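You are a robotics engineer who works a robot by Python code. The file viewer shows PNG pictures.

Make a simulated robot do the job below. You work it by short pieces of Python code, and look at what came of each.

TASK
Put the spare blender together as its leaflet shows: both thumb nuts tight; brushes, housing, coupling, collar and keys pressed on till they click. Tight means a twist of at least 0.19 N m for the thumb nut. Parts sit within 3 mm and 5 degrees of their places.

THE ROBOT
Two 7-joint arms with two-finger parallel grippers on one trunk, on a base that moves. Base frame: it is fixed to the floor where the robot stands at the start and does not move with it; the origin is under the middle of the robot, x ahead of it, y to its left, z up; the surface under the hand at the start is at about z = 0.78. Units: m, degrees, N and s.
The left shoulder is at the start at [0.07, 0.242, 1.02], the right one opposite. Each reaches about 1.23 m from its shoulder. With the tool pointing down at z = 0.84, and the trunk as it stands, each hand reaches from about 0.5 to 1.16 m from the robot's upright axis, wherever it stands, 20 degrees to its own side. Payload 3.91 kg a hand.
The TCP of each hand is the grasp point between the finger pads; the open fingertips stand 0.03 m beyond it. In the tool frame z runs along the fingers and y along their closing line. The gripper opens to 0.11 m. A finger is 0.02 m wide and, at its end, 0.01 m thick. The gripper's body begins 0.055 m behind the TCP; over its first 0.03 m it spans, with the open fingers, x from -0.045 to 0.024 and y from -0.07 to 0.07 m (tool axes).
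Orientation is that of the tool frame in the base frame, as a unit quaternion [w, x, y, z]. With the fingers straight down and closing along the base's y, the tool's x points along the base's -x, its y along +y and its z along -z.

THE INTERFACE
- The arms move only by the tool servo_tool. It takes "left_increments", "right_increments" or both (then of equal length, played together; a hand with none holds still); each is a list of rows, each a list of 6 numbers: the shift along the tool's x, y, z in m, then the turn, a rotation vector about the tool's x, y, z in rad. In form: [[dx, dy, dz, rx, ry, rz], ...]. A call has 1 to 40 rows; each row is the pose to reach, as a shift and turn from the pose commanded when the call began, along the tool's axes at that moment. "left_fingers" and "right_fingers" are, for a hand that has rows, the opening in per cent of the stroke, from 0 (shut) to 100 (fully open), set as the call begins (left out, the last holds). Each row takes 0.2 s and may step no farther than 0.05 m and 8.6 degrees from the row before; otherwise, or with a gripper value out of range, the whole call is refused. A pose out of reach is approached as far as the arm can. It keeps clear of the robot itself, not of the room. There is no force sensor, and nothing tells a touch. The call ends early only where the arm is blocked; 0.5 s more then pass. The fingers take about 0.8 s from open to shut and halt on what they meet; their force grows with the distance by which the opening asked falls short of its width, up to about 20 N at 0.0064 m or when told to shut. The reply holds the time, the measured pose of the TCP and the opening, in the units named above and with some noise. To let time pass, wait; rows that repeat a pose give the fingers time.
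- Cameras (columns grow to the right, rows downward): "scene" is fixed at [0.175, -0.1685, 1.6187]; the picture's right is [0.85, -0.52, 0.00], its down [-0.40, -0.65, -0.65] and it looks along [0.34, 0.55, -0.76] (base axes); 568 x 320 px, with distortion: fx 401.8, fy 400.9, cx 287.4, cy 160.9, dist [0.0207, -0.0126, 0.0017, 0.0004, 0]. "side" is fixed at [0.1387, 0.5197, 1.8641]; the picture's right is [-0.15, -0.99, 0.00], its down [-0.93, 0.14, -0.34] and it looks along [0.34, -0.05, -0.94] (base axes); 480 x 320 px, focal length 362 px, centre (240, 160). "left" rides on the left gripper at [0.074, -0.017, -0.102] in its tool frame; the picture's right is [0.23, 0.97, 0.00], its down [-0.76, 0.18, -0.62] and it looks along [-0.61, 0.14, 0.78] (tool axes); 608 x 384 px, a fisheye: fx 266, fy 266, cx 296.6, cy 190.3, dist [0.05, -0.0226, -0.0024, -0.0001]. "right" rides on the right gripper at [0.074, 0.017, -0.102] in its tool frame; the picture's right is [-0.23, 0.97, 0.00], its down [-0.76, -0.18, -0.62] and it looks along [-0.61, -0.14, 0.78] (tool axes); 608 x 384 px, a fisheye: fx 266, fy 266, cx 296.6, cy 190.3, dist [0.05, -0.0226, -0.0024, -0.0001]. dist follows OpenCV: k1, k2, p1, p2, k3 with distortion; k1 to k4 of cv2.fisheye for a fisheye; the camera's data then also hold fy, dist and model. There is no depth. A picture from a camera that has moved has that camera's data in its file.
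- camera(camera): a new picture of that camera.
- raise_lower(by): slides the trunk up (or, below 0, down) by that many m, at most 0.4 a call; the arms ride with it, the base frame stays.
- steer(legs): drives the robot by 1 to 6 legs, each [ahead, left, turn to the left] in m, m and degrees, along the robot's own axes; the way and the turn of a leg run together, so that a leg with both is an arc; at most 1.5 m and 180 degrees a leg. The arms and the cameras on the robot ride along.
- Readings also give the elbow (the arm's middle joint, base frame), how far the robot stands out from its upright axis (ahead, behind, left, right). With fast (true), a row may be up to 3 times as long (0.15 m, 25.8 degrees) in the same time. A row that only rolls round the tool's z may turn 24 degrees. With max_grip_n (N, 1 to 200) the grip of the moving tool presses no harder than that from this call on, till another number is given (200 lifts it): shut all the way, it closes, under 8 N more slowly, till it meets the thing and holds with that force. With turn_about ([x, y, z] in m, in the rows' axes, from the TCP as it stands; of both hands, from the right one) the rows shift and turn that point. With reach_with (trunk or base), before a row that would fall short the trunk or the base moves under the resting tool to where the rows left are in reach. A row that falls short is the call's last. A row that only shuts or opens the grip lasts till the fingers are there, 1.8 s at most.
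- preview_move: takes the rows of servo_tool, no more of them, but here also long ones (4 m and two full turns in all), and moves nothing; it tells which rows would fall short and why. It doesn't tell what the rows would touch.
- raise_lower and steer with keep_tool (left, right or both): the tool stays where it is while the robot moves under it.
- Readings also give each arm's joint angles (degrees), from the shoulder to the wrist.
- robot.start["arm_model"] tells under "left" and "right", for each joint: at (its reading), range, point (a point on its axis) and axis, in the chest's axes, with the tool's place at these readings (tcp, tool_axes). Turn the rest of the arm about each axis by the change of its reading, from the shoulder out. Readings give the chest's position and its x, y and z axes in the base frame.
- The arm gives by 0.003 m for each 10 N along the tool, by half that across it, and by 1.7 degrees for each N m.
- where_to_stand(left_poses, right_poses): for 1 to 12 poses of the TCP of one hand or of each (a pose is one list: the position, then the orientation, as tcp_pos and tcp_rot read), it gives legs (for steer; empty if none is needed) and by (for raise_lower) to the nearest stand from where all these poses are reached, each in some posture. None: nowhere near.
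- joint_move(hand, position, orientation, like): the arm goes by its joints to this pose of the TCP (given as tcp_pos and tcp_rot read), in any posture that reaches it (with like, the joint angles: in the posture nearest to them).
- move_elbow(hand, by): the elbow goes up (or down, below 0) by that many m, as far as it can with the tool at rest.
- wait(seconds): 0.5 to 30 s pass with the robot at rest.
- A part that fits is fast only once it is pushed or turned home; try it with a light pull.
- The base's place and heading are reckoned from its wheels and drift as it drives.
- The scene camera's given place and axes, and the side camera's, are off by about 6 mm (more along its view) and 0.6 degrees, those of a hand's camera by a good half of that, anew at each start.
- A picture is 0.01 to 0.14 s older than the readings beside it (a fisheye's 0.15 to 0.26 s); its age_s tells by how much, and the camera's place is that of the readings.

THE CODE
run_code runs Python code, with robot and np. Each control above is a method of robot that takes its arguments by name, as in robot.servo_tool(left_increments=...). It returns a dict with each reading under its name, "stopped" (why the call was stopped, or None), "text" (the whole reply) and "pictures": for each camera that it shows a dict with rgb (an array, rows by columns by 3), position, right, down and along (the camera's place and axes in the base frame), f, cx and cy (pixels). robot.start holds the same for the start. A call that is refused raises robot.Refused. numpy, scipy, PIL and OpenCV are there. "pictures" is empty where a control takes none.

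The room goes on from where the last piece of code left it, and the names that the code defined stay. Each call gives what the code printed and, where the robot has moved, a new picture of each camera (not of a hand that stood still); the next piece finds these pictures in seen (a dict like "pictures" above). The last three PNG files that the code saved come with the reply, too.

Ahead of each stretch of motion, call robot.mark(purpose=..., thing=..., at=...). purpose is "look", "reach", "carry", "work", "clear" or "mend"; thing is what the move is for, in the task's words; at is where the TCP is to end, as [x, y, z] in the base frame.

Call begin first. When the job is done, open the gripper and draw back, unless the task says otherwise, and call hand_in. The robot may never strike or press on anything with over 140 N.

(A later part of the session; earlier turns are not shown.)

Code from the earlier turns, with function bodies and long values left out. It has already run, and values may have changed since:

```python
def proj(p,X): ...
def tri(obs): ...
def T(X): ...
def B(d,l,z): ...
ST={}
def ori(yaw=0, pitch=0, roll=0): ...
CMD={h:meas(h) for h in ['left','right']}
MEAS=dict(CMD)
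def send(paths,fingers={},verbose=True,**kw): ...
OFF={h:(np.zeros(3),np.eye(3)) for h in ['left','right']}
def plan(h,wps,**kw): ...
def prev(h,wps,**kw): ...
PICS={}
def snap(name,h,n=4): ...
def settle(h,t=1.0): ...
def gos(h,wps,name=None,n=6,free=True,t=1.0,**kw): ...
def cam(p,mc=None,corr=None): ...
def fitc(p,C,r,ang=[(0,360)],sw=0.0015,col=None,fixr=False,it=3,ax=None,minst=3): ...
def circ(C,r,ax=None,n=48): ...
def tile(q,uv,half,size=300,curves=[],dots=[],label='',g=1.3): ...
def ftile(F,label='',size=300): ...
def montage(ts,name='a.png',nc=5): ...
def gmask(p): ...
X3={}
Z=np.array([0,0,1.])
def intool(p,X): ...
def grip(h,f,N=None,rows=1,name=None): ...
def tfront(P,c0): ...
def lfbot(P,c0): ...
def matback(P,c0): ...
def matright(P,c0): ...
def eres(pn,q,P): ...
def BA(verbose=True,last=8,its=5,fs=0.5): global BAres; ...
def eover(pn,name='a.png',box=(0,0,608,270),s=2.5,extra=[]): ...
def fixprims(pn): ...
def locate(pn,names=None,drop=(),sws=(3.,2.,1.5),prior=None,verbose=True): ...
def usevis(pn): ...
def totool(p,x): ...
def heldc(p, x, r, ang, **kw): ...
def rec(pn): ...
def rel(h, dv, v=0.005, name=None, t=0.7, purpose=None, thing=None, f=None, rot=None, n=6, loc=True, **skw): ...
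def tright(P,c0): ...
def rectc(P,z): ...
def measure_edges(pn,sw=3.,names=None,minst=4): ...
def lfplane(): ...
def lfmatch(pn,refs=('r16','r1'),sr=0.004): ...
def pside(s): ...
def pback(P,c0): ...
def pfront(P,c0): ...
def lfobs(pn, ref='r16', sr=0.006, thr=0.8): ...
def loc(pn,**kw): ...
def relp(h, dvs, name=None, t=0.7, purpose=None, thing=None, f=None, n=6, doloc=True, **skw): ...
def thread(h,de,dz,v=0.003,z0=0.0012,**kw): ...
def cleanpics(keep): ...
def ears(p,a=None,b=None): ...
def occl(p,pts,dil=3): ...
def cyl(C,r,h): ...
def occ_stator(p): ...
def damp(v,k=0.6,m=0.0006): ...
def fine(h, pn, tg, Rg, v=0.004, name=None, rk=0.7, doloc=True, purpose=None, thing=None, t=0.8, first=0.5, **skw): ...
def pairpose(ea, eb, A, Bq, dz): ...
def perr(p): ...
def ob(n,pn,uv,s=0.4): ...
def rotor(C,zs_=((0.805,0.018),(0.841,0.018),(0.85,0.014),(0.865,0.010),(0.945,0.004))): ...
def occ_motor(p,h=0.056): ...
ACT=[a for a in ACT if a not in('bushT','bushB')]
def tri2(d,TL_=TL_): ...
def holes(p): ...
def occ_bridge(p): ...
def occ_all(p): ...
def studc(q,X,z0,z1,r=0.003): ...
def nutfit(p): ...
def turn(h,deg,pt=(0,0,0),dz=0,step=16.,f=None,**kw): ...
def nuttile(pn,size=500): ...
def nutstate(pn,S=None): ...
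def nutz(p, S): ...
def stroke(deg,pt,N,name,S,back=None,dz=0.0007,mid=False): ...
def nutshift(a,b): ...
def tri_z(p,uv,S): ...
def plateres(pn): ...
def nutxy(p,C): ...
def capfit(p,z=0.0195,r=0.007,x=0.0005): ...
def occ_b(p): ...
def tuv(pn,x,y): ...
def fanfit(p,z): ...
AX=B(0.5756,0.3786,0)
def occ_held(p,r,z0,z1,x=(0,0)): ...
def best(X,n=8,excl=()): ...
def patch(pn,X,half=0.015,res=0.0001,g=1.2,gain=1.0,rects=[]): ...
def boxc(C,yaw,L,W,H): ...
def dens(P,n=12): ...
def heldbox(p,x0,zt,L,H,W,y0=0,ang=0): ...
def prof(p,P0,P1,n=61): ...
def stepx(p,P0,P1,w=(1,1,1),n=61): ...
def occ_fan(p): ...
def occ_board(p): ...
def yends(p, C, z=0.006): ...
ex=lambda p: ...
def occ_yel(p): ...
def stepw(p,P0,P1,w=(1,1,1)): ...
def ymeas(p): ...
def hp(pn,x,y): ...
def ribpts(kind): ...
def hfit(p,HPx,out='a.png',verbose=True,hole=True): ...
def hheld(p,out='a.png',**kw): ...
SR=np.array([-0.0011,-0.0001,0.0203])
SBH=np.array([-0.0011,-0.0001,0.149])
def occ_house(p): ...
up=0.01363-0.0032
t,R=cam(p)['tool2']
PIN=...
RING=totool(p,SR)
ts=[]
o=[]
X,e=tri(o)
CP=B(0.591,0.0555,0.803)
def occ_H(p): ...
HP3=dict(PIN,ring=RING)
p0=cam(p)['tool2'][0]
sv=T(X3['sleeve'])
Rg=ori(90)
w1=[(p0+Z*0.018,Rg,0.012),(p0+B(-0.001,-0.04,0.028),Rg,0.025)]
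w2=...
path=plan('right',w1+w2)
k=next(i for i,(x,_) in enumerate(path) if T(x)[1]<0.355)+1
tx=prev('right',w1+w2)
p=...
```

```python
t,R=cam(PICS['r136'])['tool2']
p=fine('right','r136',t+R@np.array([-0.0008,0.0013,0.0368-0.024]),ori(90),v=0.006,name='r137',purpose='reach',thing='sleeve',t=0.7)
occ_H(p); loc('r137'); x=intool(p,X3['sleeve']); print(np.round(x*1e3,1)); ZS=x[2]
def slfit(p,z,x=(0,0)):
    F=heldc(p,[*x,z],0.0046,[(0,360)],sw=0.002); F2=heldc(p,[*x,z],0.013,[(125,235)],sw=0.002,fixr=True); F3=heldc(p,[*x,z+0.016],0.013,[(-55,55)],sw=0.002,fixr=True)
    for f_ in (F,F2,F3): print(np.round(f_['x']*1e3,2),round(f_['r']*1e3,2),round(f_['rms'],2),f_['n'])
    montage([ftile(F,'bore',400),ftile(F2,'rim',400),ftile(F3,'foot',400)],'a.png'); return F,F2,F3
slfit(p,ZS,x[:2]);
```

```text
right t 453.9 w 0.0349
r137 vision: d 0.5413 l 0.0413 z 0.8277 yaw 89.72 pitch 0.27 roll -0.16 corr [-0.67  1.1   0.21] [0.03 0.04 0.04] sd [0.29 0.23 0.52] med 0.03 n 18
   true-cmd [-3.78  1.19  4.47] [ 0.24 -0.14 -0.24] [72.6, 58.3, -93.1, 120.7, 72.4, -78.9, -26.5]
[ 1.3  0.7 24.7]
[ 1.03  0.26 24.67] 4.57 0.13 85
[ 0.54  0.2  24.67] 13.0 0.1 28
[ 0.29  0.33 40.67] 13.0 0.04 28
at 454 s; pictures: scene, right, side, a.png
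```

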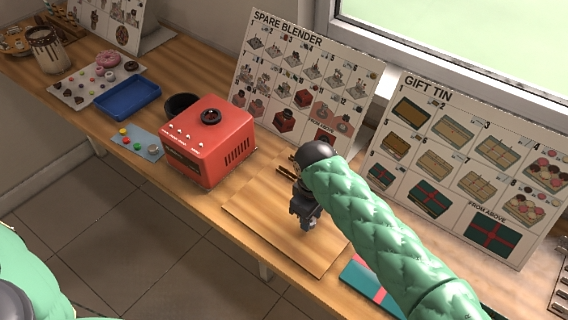

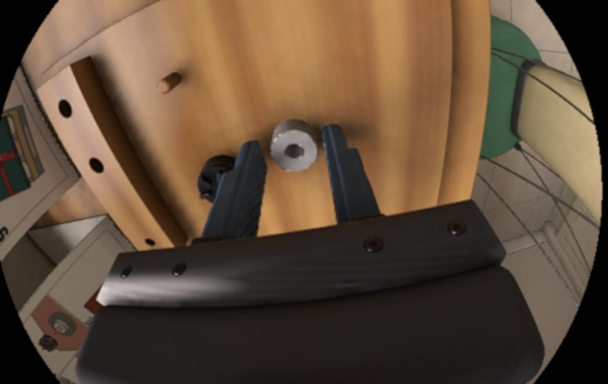

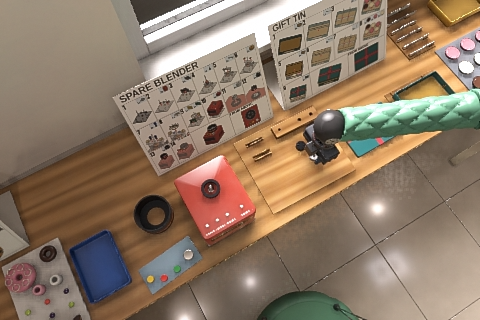

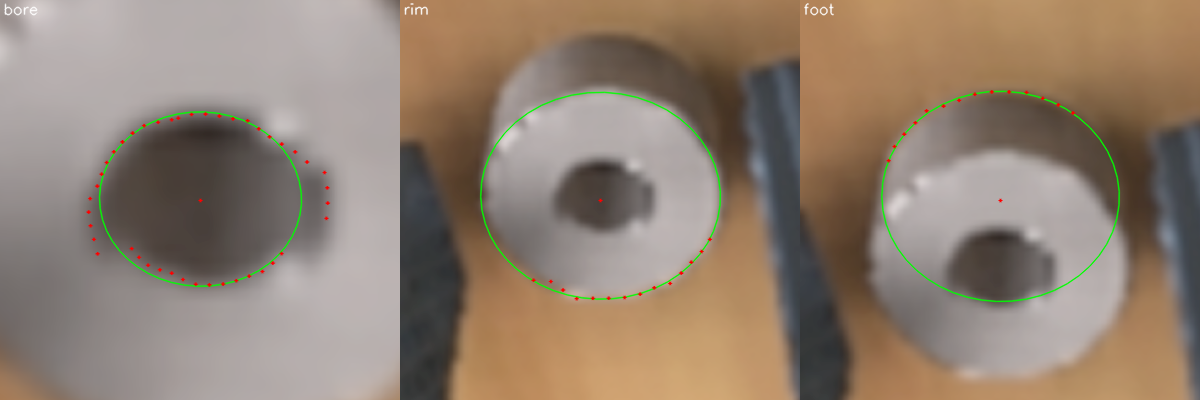

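```python
robot.mark(purpose='reach',thing='sleeve',at=[round(float(x),4) for x in MEAS['right'][0]])
grip('right',0,12); print(ST['stopped'])
p=relp('right',[(0,0,0.003),(0,0,0.010),(0,0,0.022)],name='r138',doloc=False,purpose='carry',thing='sleeve',t=0.5)
slfit(p,ZS,(0.0006,0));
```

```text
right t 455.7 w 0.0249 d 0.5406 l 0.0417 z 0.8275 yaw 89.64 pitch 0.19 roll -0.03
None
right t 457.1 d 0.5400 l 0.0399 z 0.8481 yaw 89.72 pitch 0.06 roll -0.17 w 0.0249 off [-5.  -0.2  2.9]
[ 0.27 -0.76 24.67] 5.09 0.28 90
[ 0.65  0.26 24.67] 13.0 0.1 28
[ 0.29 -0.42 40.67] 13.0 0.05 28
at 457 s; pictures: scene, right, side, a.png
```

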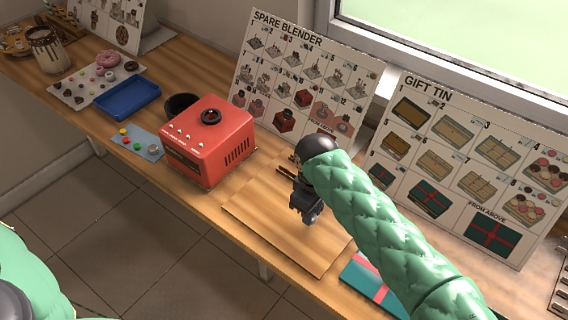

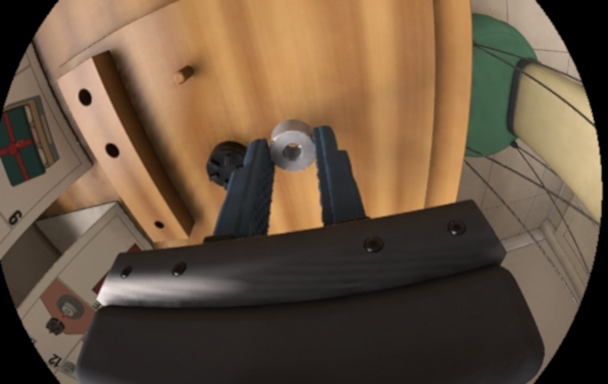

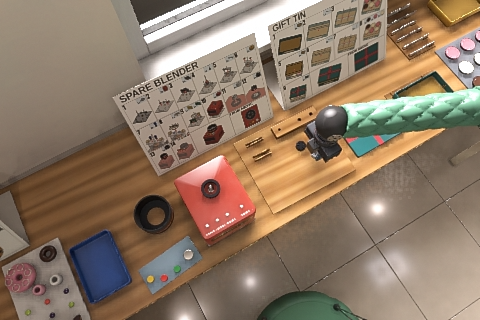

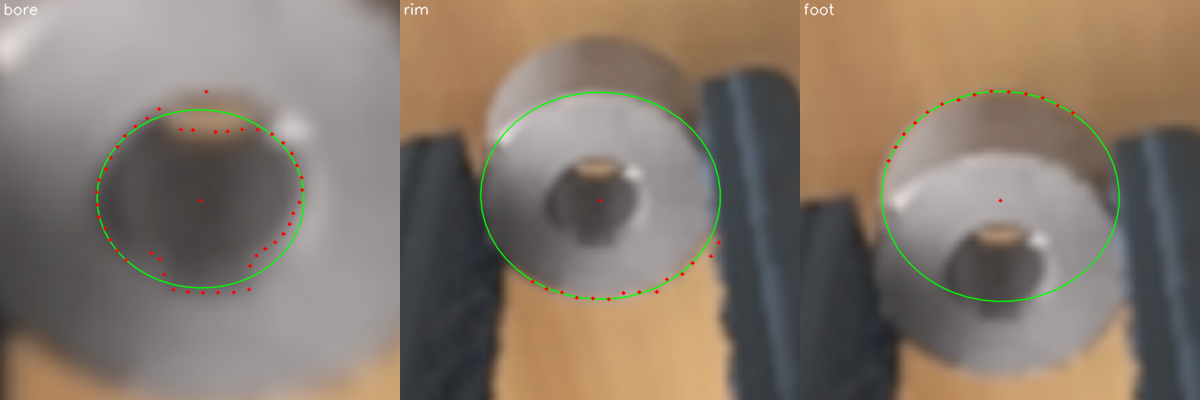

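```python
SB=np.array([0.0005,-0.0002,0.0405]); Rg=ori(90)
OFF['right']=(B(-0.0053,0.0004,0.0042),OFF['right'][1])
c=T(AX-Rg@np.r_[SB[:2],0]); zt=0.937+SB[2]
wps=[(B(0.545,0.08,0.93),Rg),(B(0.568,0.26,0.996),Rg),(B(c[0],c[1]-0.001,0.998),Rg,0.03),(B(c[0],c[1],zt+0.005),Rg,0.008)]
tx=prev('right',wps); print(tx)
def hrel(p,names=('p2','p3','p4')):
    # how the seen pins differ from their recorded places: a check on the picture's pose
    o=[]
    for k_ in names:
        uv=proj(cam(p),PIN[k_])
        if not(8<uv[1]<376) or gmask(p)[int(uv[1]),int(uv[0])]==0: continue
        F=fitc(p,PIN[k_],0.004,sw=0.0018,col=(0,-1,-1)); o.append(T(F['C']-PIN[k_])[:2]*1e3)
    print('pins seen-model',np.round(o,2).tolist()); return np.array(o)
for k_ in PIN: PIN[k_]=PIN[k_]+B(0,0.0003,0)
RING=RING+B(0,0.0,0)
if 'every row' in tx:
    p=gos('right',wps,'r139',purpose='carry',thing='sleeve',t=0.8)
    occ_H(p); loc('r139'); print('shaft',np.round(intool(p,AX+Z*0.937)*1e3,2)); hrel(p)
    q=cam(p); u=proj(q,totool(p,[0,0,0.05])); montage([tile(q,u,45,700,[circ(RING,0.0257),circ(AX+Z*0.935,0.004)],g=1.6),tile(q,u,45,700,g=1.6)],'a.png')
```

```text
every row is in reach
right t 461.5 d 0.5774 l 0.3784 z 0.9839 yaw 90.14 pitch 0.00 roll -0.06 w 0.0249 | err mm [ 2.01 -0.69  1.42] deg [ 0.   -0.06  0.14] off [-3.3 -0.3  5.6] q [ 83  23 -87 110  84 -92  -4]
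r139 vision: d 0.5769 l 0.3784 z 0.9836 yaw 90.12 pitch -0.02 roll -0.02 corr [-0.52 -0.04 -0.33] [-0.02  0.04 -0.01] sd [0.26 0.33 0.3 ] med 0.04 n 86
   true-cmd [-3.8  -0.33  5.29] [-0.04 -0.08 -0.03] [83.1, 22.9, -86.9, 110.2, 83.6, -92.2, -4.3]
shaft [-0.25  1.31 46.59]
pins seen-model [[0.08, 0.47], [-0.06, 0.31], [-0.17, 0.27]]
at 462 s; pictures: scene, right, side, a.png
```

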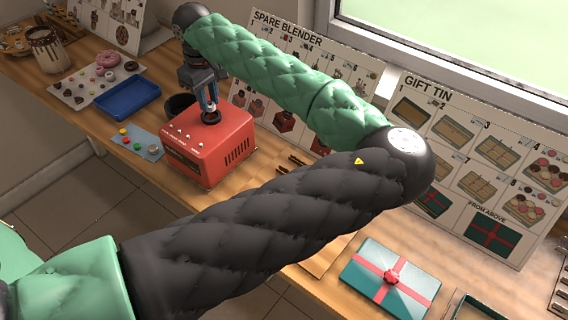

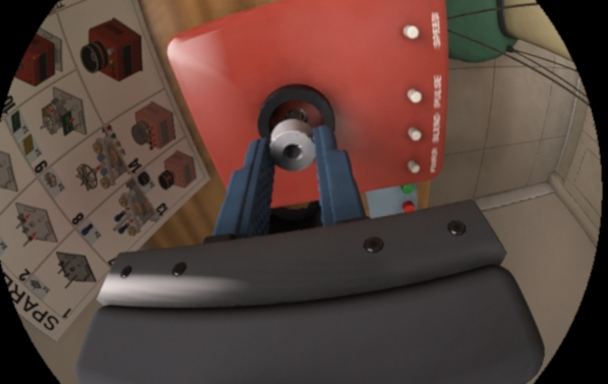

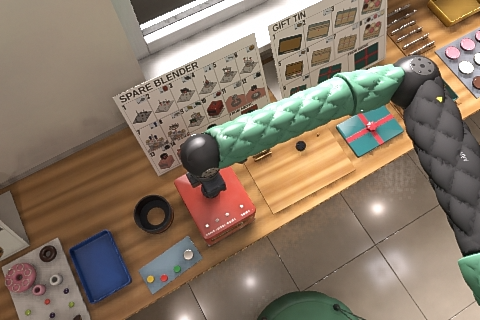

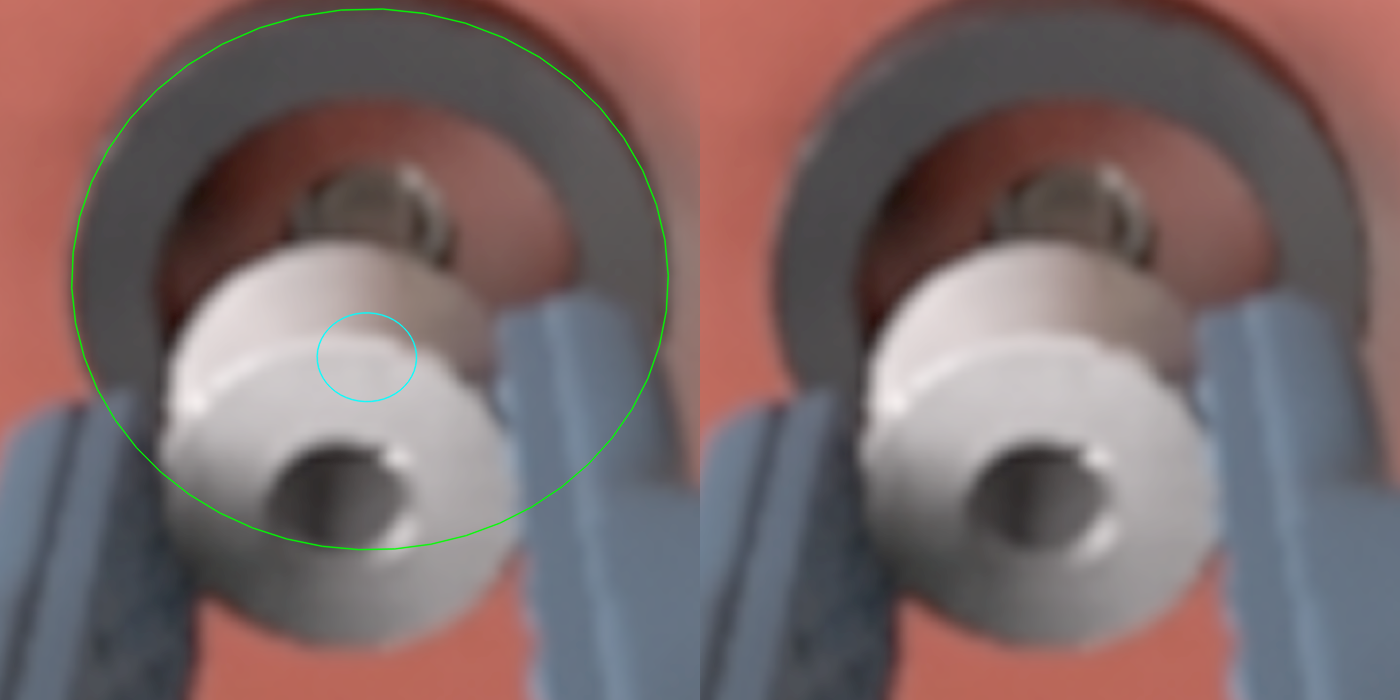

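```python
p=relp('right',[(-0.0006,0.0003,-0.0012)]+[(-0.0011,0.0006,-z) for z in (0.003,0.005,0.007,0.009,0.012,0.015)],name='r140',doloc=False,purpose='carry',thing='sleeve',t=0.6)
occ_H(p); loc('r140'); print('shaft',np.round(intool(p,AX+Z*0.937)*1e3,2),'ring top',np.round(intool(p,RING)*1e3,2)); hrel(p)
slfit(p,ZS,(0.0006,0));
```

```text
right t 463.8 d 0.5756 l 0.3798 z 0.9654 yaw 90.11 pitch 0.09 roll -0.14 w 0.0249 off [-4.   0.5  2.1]
r140 vision: d 0.5747 l 0.3796 z 0.9668 yaw 90.07 pitch 0.02 roll -0.21 corr [-0.93 -0.29  1.44] [-0.07 -0.07 -0.04] sd [0.26 0.34 0.32] med 0.07 n 65
   true-cmd [-4.91  0.25  3.5 ] [-0.   -0.27 -0.08] [82.1, 22.8, -87.5, 110.2, 82.4, -91.6, -4.2]
shaft [ 0.96 -0.8  29.8 ] ring top [ 0.5  -0.66 44.6 ]
pins seen-model [[0.82, 0.05], [0.58, 0.13], [0.41, 0.41]]
[ 1.09 -0.29 24.67] 4.6 0.09 88
[ 0.74 -0.18 24.67] 13.0 0.12 28
[ 0.52 -0.44 40.67] 13.0 0.03 28
at 464 s; pictures: scene, right, side, a.png
```

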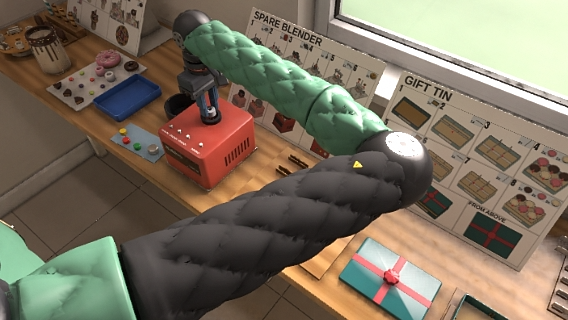

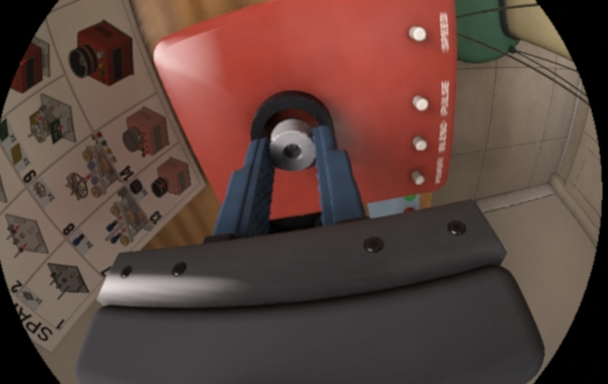

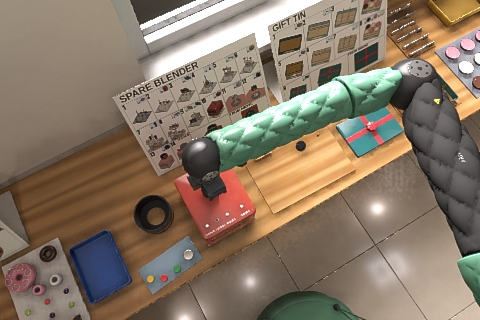

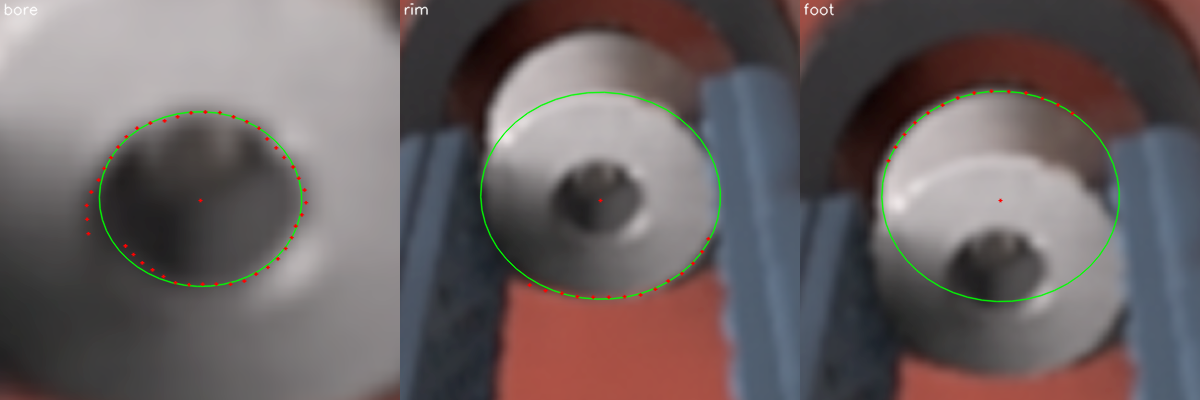

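```python
p=relp('right',[(0.0001,-0.0002,-z) for z in (0.003,0.008,0.012,0.0140)],name='r141',doloc=False,purpose='carry',thing='sleeve',t=0.5)
occ_H(p); loc('r141'); print('ring top',np.round(intool(p,RING)*1e3,2))
robot.mark(purpose='clear',thing='sleeve',at=[round(float(x),4) for x in MEAS['right'][0]])
p=grip('right',36,name='r142'); occ_H(p); loc('r142')
zs_=intool(p,AX+Z*0.9262); print(np.round(zs_*1e3,2))
F2=heldc(p,zs_,0.013,[(60,150),(210,300)],sw=0.002,fixr=True); print(np.round(F2['x']*1e3,2),np.round(T(F2['C']),4),F2['rms'])
q=cam(p); u=proj(q,AX+Z*0.926); montage([ftile(F2,'rim',600),tile(q,u,45,600,g=1.5)],'a.png')
```

```text
right t 465.3 d 0.5748 l 0.3776 z 0.9532 yaw 90.08 pitch 0.21 roll -0.06 w 0.0249 off [-4.9 -1.5  3.9]
r141 vision: d 0.5747 l 0.3781 z 0.9543 yaw 90.16 pitch 0.14 roll -0.16 corr [-0.09  0.52  1.14] [-0.07 -0.1   0.08] sd [0.26 0.34 0.32] med 0.05 n 59
   true-cmd [-5.01 -1.03  5.03] [ 0.12 -0.22  0.01] [81.2, 22.9, -88.0, 110.0, 81.5, -91.0, -4.4]
ring top [-0.91 -0.74 32.13]
right t 466.4 w 0.0397 d 0.5757 l 0.3787 z 0.9543 yaw 90.10 pitch 0.13 roll -0.07
r142 vision: d 0.5751 l 0.3785 z 0.9543 yaw 90.12 pitch 0.03 roll -0.05 corr [-0.58 -0.2   0.  ] [-0.09  0.03  0.02] sd [0.26 0.34 0.32] med 0.06 n 60
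   true-cmd [-4.6  -0.63  4.99] [ 0.01 -0.11 -0.03] [81.3, 22.8, -88.1, 109.8, 81.6, -91.1, -4.5]
[-0.11 -0.47 28.09]
[-0.15 -0.28 28.09] [0.5754 0.3786 0.9262] 0.12383219829917302
at 466 s; pictures: scene, right, side, a.png
```

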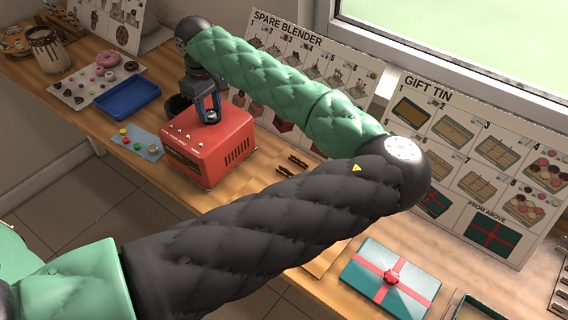

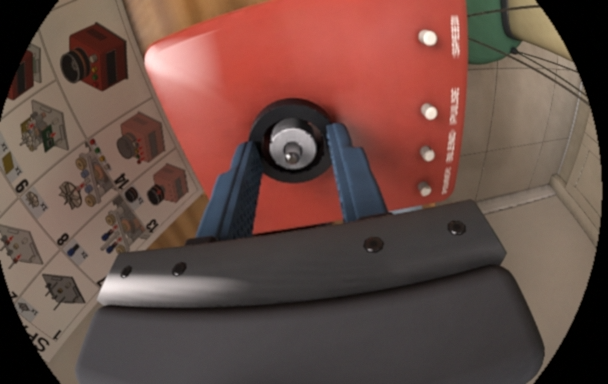

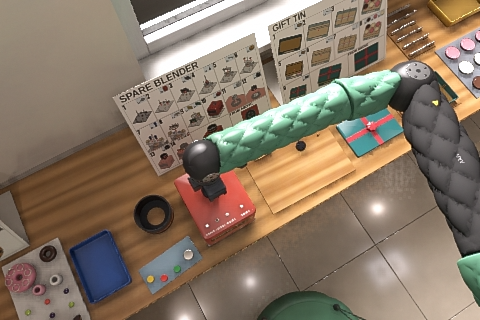

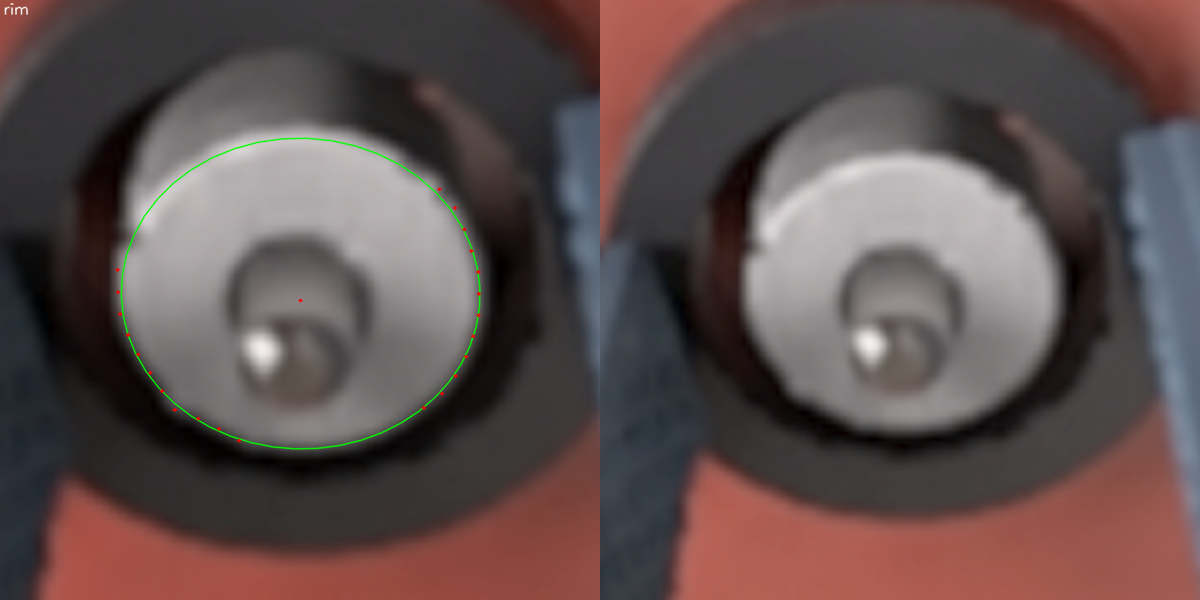

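```python
p0=cam(PICS['r142'])['tool2'][0]; X3['cpl']=B(0.591,0.0555,0.803); sv=T(X3['cpl']); Rg=ori(90)
OFF['right']=(B(-0.0044,0.0002,0.0042),OFF['right'][1])
wps=[(p0+Z*0.016,Rg,0.012),(p0+B(0.002,-0.04,0.022),Rg,0.03),(B(0.585,0.20,0.96),Rg),(B(sv[0],sv[1]+0.008,0.89),Rg,0.035),(B(sv[0],sv[1],0.865),Rg,0.018),(B(sv[0],sv[1],0.846),Rg,0.01)]
tx=prev('right',wps); print(tx)
def cpfit(p,z,x=(0,0),h=0.016,r=0.0157,fixr=True):
    F2=heldc(p,[*x,z],r,[(95,265)],sw=0.002,fixr=fixr); F3=heldc(p,[*x,z+h],r,[(-70,70)],sw=0.002,fixr=fixr)
    for f_ in (F2,F3): print(np.round(f_['x']*1e3,2),round(f_['r']*1e3,2),round(f_['rms'],2),f_['n'])
    q=cam(p); montage([ftile(F2,'rim',400),ftile(F3,'foot',400),tile(q,F2['uv'],40,400,g=2.4)],'a.png'); return F2,F3
if 'every row' in tx:
    p=gos('right',wps,'r143',purpose='reach',thing='coupling',f=39,t=0.8)
    occ_H(p); loc('r143'); x=intool(p,X3['cpl']); print(np.round(x*1e3,1)); cpfit(p,x[2],x[:2],fixr=False)
```

```text
every row is in reach
right t 470.7 d 0.5919 l 0.0562 z 0.8452 yaw 90.02 pitch 0.01 roll 0.06 w 0.0427 | err mm [ 0.94  0.66 -0.8 ] deg [0.01 0.06 0.02] off [-3.5  0.9  3.4] q [ 75  54 -92 115  76 -81 -29]
r143 vision: d 0.5915 l 0.0562 z 0.8455 yaw 90.01 pitch 0.01 roll 0.09 corr [-0.42  0.01  0.35] [-0.01  0.04 -0.01] sd [0.45 0.58 0.49] med 0.06 n 16
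   true-cmd [-3.88  0.87  3.75] [-0.01 -0.03 -0.  ] [74.8, 54.2, -92.0, 115.1, 75.5, -80.7, -29.0]
[ 0.7  0.5 42.5]
[ 0.86  0.62 42.55] 15.64 0.06 43
[-0.49  0.15 58.55] 16.01 0.05 35
at 471 s; pictures: scene, right, side, a.png
```

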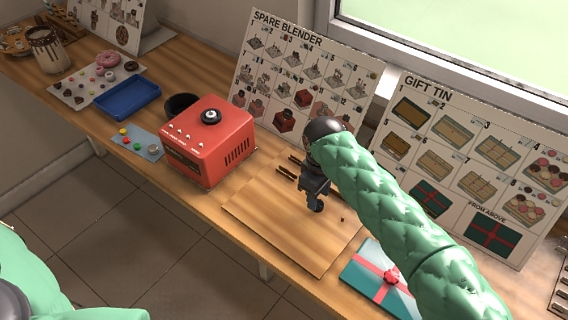

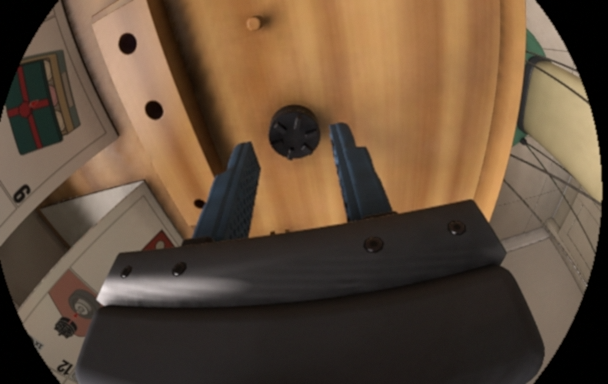

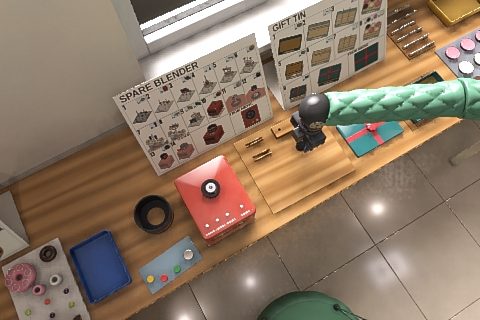

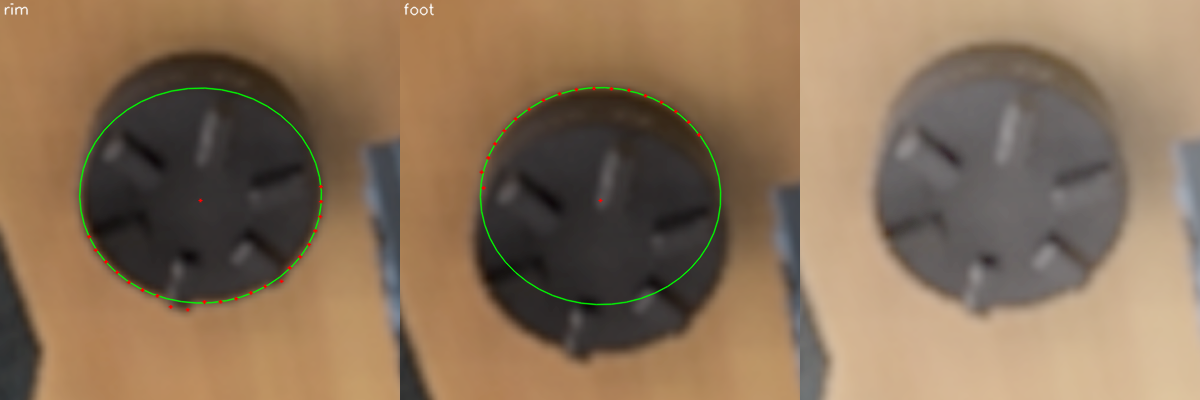

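```python
t,R=cam(PICS['r143'])['tool2']; X3['cpl']=t+R@np.array([-0.0002,0.00025,0.0445])
p=fine('right','r143',t+R@np.array([-0.0002,0.00025,0.0581-0.0338]),ori(90),v=0.008,name='r144',purpose='reach',thing='coupling',t=0.7)
occ_H(p); loc('r144'); x=intool(p,X3['cpl']); print(np.round(x*1e3,1)); ZC=x[2]; F2,F3=cpfit(p,ZC,x[:2],h=0.0136,r=0.0159)
if abs(F3['x'][1])<0.0017 and abs(F3['x'][0])<0.002:
    grip('right',0,18); print(ST['stopped'])
    if not ST['stopped']:
        p=relp('right',[(0,0,0.003),(0,0,0.010),(0,0,0.022)],name='r145',doloc=False,purpose='carry',thing='coupling',t=0.5)
        F2=heldc(p,[0,0,ZC],0.0159,[(125,235)],sw=0.002,fixr=True); F3=heldc(p,[0,0,ZC+0.0136],0.0159,[(-55,55)],sw=0.002,fixr=True)
        for f_ in (F2,F3): print(np.round(f_['x']*1e3,2),round(f_['rms'],2),f_['n'])
        montage([ftile(F2,'rim',400),ftile(F3,'foot',400)],'b.png')
```

```text
right t 472.7 w 0.0427
r144 vision: d 0.5902 l 0.0567 z 0.8207 yaw 90.11 pitch 0.05 roll -0.04 corr [-0.64  0.02  0.61] [-0.02  0.05 -0.02] sd [0.46 0.58 0.46] med 0.03 n 14
   true-cmd [-5.03  1.26  3.22] [ 0.03 -0.1   0.1 ] [73.0, 53.7, -92.6, 114.1, 73.7, -79.2, -29.1]
[ 0.3 -1.  19.7]
[ 0.87 -0.48 19.68] 15.9 0.09 43
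[ 0.83 -0.56 33.28] 15.9 0.05 35
right t 474.0 w 0.0312 d 0.5897 l 0.0573 z 0.8212 yaw 90.18 pitch 0.21 roll -0.19
None
right t 475.6 d 0.5892 l 0.0554 z 0.8428 yaw 90.08 pitch 0.22 roll -0.23 w 0.0312 off [-6.1  0.   3.3]
[ 0.94 -0.06 19.68] 0.08 26
[ 0.91 -0.18 33.28] 0.05 28
at 476 s; pictures: scene, right, side, a.png, b.png
```

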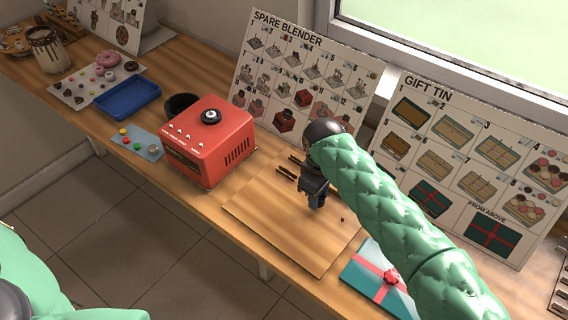

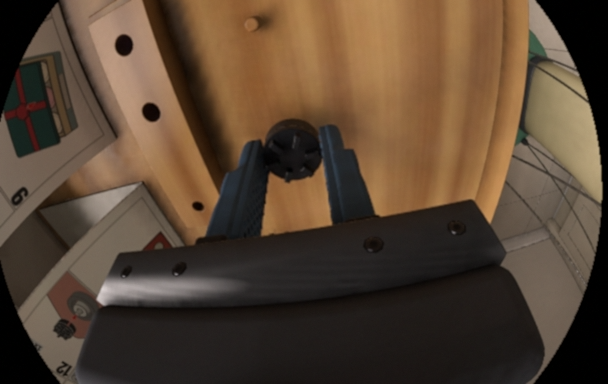

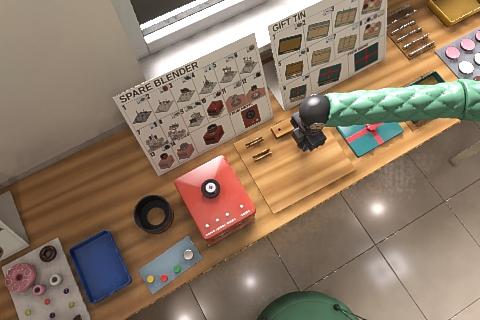

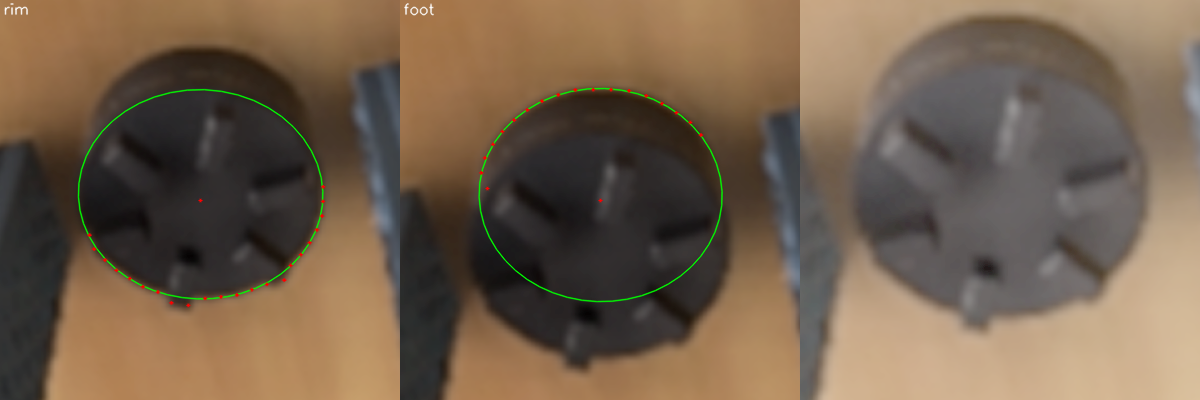

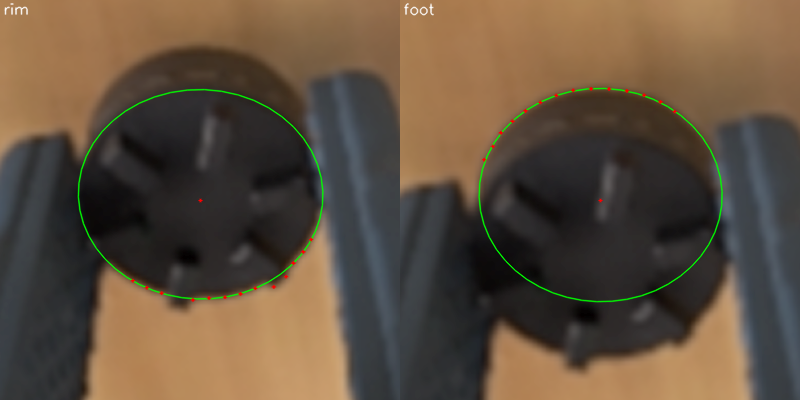

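```python
SB=np.array([0.0009,-0.00015,0.0333]); Rg=ori(90,0.05,-0.05)
OFF['right']=(B(-0.0046,-0.0002,0.0046),OFF['right'][1])
c=T(AX-Rg@np.r_[SB[:2],0]); zt=0.937+SB[2]
wps=[(B(0.588,0.09,0.925),Rg),(B(0.578,0.26,0.989),Rg),(B(c[0],c[1]-0.001,0.991),Rg,0.03),(B(c[0],c[1],zt+0.005),Rg,0.008)]
tx=prev('right',wps); print(tx)
if 'every row' in tx:
    p=gos('right',wps,'r146',purpose='carry',thing='coupling',t=0.8)
    occ_H(p); loc('r146'); print('shaft',np.round(intool(p,AX+Z*0.937)*1e3,2)); hrel(p)
    q=cam(p); u=proj(q,totool(p,[0,0,0.045])); montage([tile(q,u,45,700,[circ(RING,0.0257),circ(AX+Z*0.926,0.013)],g=1.6),tile(q,u,45,700,g=1.6)],'a.png')
```

```text
every row is in reach
right t 479.8 d 0.5742 l 0.3799 z 0.9737 yaw 90.12 pitch 0.18 roll -0.32 w 0.0312 | err mm [-1.27  0.44 -1.56] deg [ 0.13 -0.27  0.12] off [-5.9  0.2  3. ] q [ 83  23 -88 110  83 -91  -4]
r146 vision: d 0.5734 l 0.3800 z 0.9744 yaw 90.11 pitch 0.12 roll -0.31 corr [-0.77  0.04  0.67] [-0.06  0.01 -0.01] sd [0.26 0.34 0.32] med 0.06 n 67
   true-cmd [-6.64  0.28  3.7 ] [ 0.07 -0.32  0.12] [83.1, 22.8, -87.8, 110.4, 83.2, -91.3, -3.9]
shaft [ 1.46 -1.98 37.41]
pins seen-model [[0.38, -0.34], [0.24, -0.24], [0.2, 0.04]]
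at 480 s; pictures: scene, right, side, a.png
```

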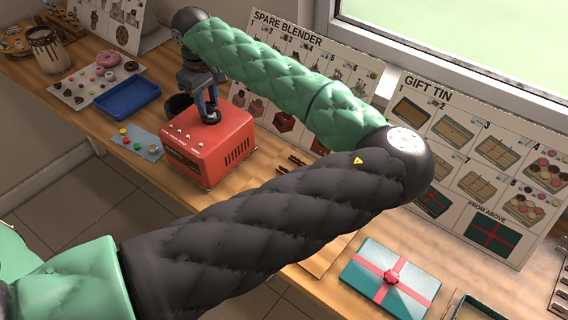

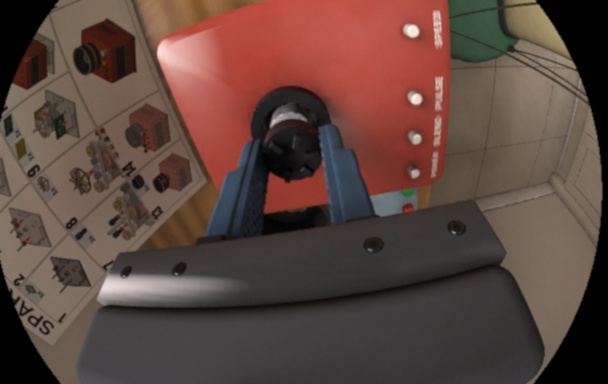

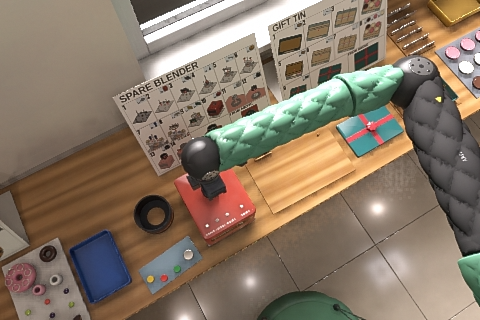

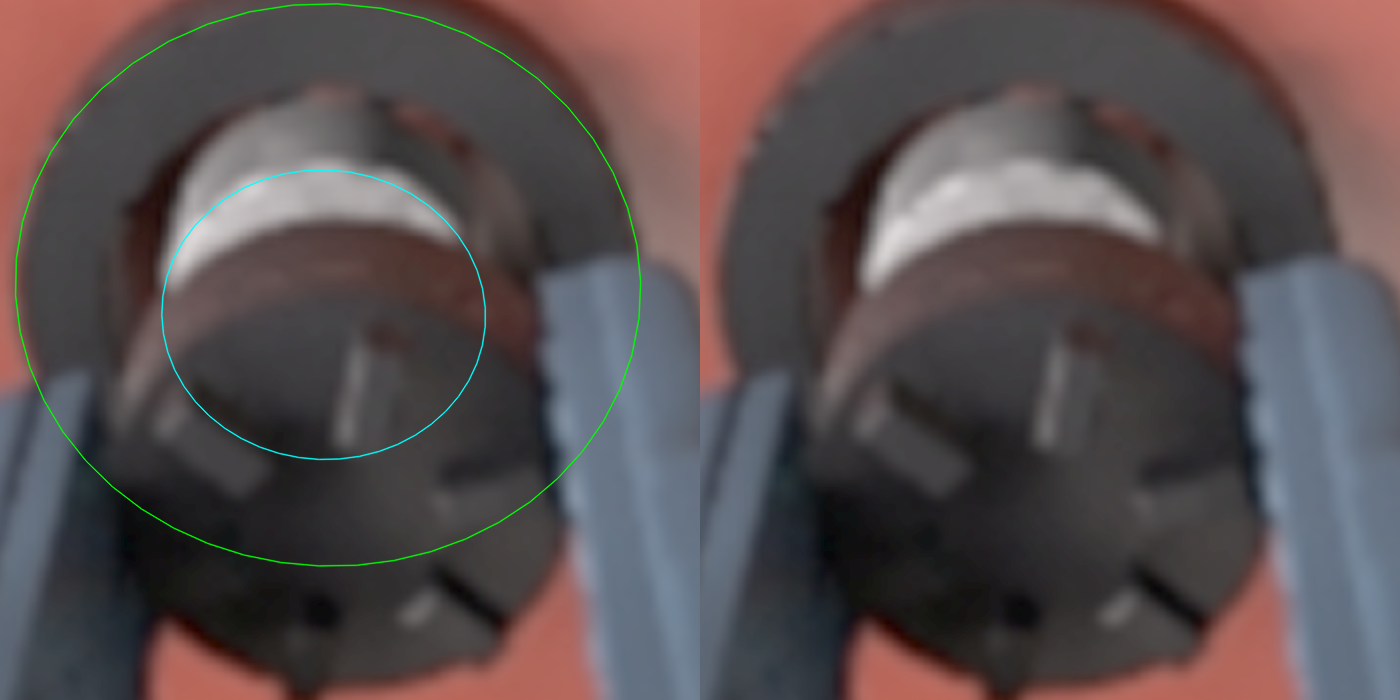

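```python
p=relp('right',[(0.0008,-0.0003,-0.0006)]+[(0.0012,-0.0005,-z) for z in (0.0018,0.0035,0.0055,0.0075,0.0095)],name='r147',doloc=False,purpose='carry',thing='coupling',t=0.6)
occ_H(p); loc('r147'); print('shaft',np.round(intool(p,AX+Z*0.937)*1e3,2),'sleeve top',np.round(intool(p,AX+Z*0.926)*1e3,2)); hrel(p)
def cph(p):
    F2=heldc(p,[0.0009,0,ZC],0.0159,[(125,235)],sw=0.002,fixr=True); print('held',np.round(F2['x']*1e3,2),round(F2['rms'],2),F2['n'])
    q=cam(p); montage([ftile(F2,'rim',500),tile(q,F2['uv'],50,500,g=2.0)],'a.png')
cph(p)
```

```text
right t 481.8 d 0.5773 l 0.3797 z 0.9664 yaw 90.14 pitch 0.24 roll -0.29 w 0.0312 off [-4.   0.5  5.2]
r147 vision: d 0.5759 l 0.3797 z 0.9665 yaw 90.14 pitch 0.17 roll -0.22 corr [-1.39  0.05  0.15] [-0.07  0.07 -0.01] sd [0.25 0.33 0.32] med 0.07 n 65
   true-cmd [-5.37  0.52  5.35] [ 0.12 -0.23  0.14] [82.5, 22.8, -88.1, 110.0, 82.6, -90.9, -4.3]
shaft [ 1.21  0.4  29.54] sleeve top [ 1.24  0.44 40.54]
pins seen-model [[0.38, -0.07], [0.12, -0.11], [0.13, -0.0]]
held [ 0.87  0.   19.68] 0.09 28
at 482 s; pictures: scene, right, side, a.png
```

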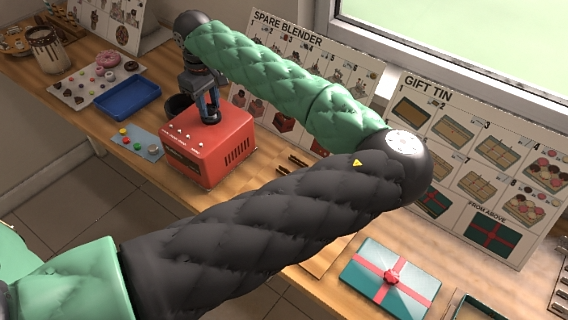

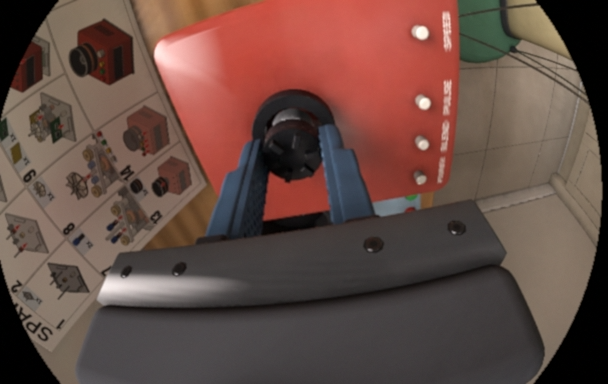

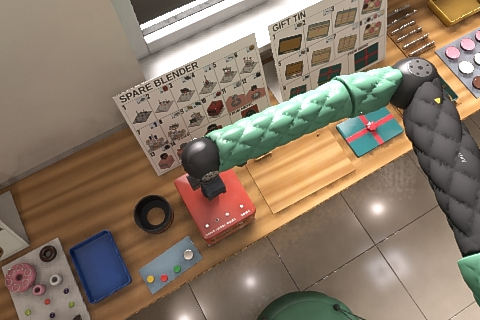

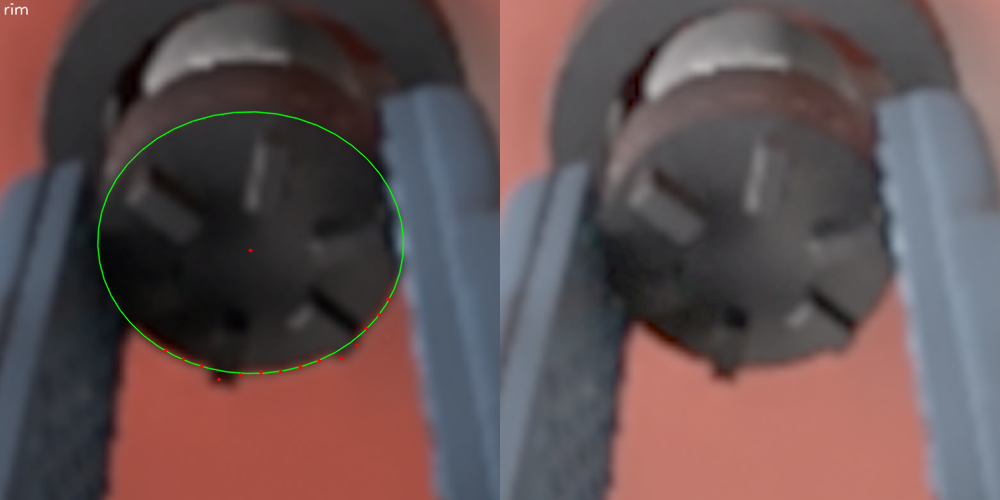

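```python
p=relp('right',[(-0.0002,-0.0002,-z) for z in (0.002,0.005,0.008,0.0105,0.013,0.0143)],name='r148',doloc=False,purpose='work',thing='coupling',t=0.5,max_grip_n=200)
print(ST['stopped']); occ_H(p); loc('r148'); print('shaft',np.round(intool(p,AX+Z*0.937)*1e3,2),'sleeve top',np.round(intool(p,AX+Z*0.926)*1e3,2)); hrel(p); cph(p)
```

```text
right t 483.6 d 0.5764 l 0.3795 z 0.9593 yaw 90.10 pitch 0.20 roll -0.12 w 0.0312 off [-4.7  0.5 12.4]
None
r148 vision: d 0.5753 l 0.3795 z 0.9590 yaw 90.10 pitch 0.15 roll -0.05 corr [-1.08 -0.07 -0.26] [-0.05  0.07 -0.  ] sd [0.25 0.33 0.32] med 0.05 n 63
   true-cmd [-5.77  0.46 12.14] [ 0.09 -0.06  0.11] [81.9, 22.7, -88.4, 109.7, 82.1, -90.6, -4.5]
shaft [ 0.92 -0.3  22.04] sleeve top [ 0.95 -0.29 33.04]
pins seen-model [[0.14, 0.16], [0.12, 0.06], [-0.06, 0.06]]
held [-0.34 -0.24 19.68] 0.1 26
at 484 s; pictures: scene, right, side, a.png
```

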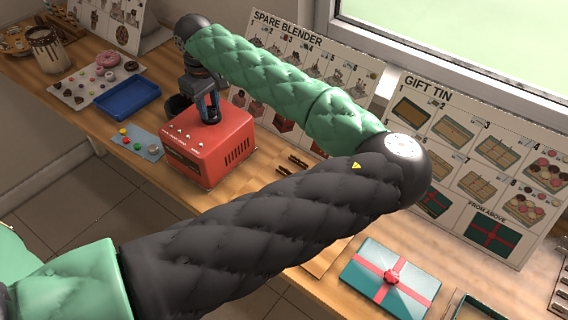

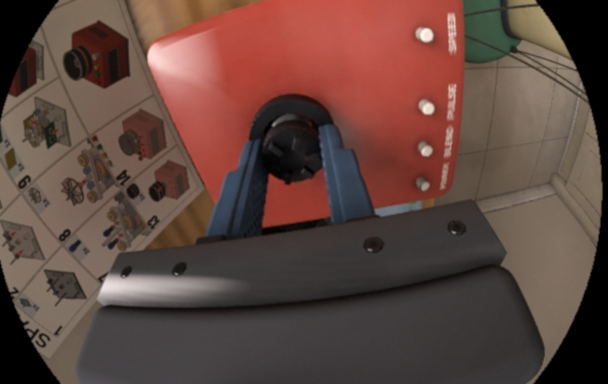

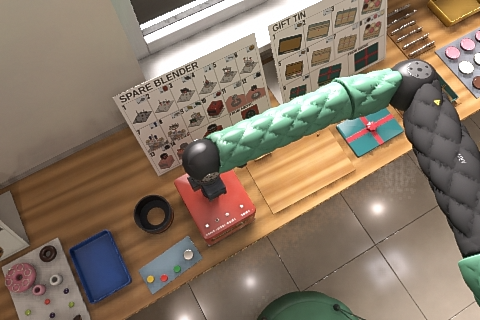

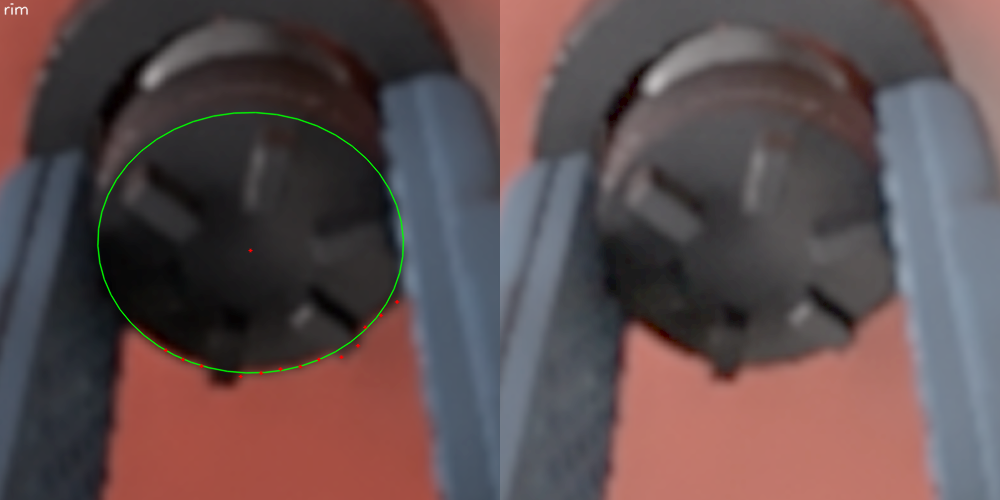

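```python
def cph2(p,out='b.png'):
    F2=heldc(p,[0.0,0,ZC],0.0159,[(125,235)],sw=0.002,fixr=True); F3=heldc(p,[0.0005,0,ZC+0.0136],0.0159,[(-35,35)],sw=0.0015,fixr=True,col=(1,1,1))
    print('rim',np.round(F2['x']*1e3,2),'foot',np.round(F3['x']*1e3,2),round(F3['rms'],2),F3['n']); return F2,F3
ts=[]
for pn in ('r146','r147','r148'):
    F2,F3=cph2(PICS[pn]); ts.append(ftile(F3,pn,400))
up=0.01214-0.0035
p=relp('right',[(0,0,z) for z in (up*0.4,up*0.8,up)],name='r149',doloc=False,purpose='work',thing='coupling')
occ_H(p); loc('r149'); print('shaft',np.round(intool(p,AX+Z*0.937)*1e3,2),'sleeve top',np.round(intool(p,AX+Z*0.926)*1e3,2)); hrel(p)
F2,F3=cph2(p); ts.append(ftile(F3,'r149',400)); montage(ts,'a.png',4)
```

```text
rim [8.900e-01 1.000e-02 1.968e+01] foot [ 0.77 -0.24 33.28] 0.05 18
rim [ 0.87  0.   19.68] foot [ 0.63 -0.4  33.28] 0.07 15
rim [-0.34 -0.24 19.68] foot [ 0.2  -0.16 33.28] 0.05 17
right t 485.4 d 0.5768 l 0.3805 z 0.9595 yaw 90.16 pitch 0.25 roll -0.20 w 0.0312 off [-4.3  1.5  3.9]
r149 vision: d 0.5762 l 0.3795 z 0.9590 yaw 90.10 pitch 0.12 roll -0.14 corr [-0.54 -0.98 -0.46] [-0.13  0.06 -0.06] sd [0.24 0.33 0.32] med 0.05 n 63
   true-cmd [-4.83  0.5   3.49] [ 0.07 -0.16  0.11] [82.0, 22.8, -88.4, 109.9, 82.0, -90.7, -4.3]
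shaft [ 0.94  0.68 22.02] sleeve top [ 0.96  0.7  33.02]
pins seen-model [[0.13, 0.13], [0.05, 0.14], [-0.04, 0.18]]
rim [-0.36 -0.24 19.68] foot [ 0.16 -0.13 33.28] 0.03 16
at 485 s; pictures: scene, side, a.png
```

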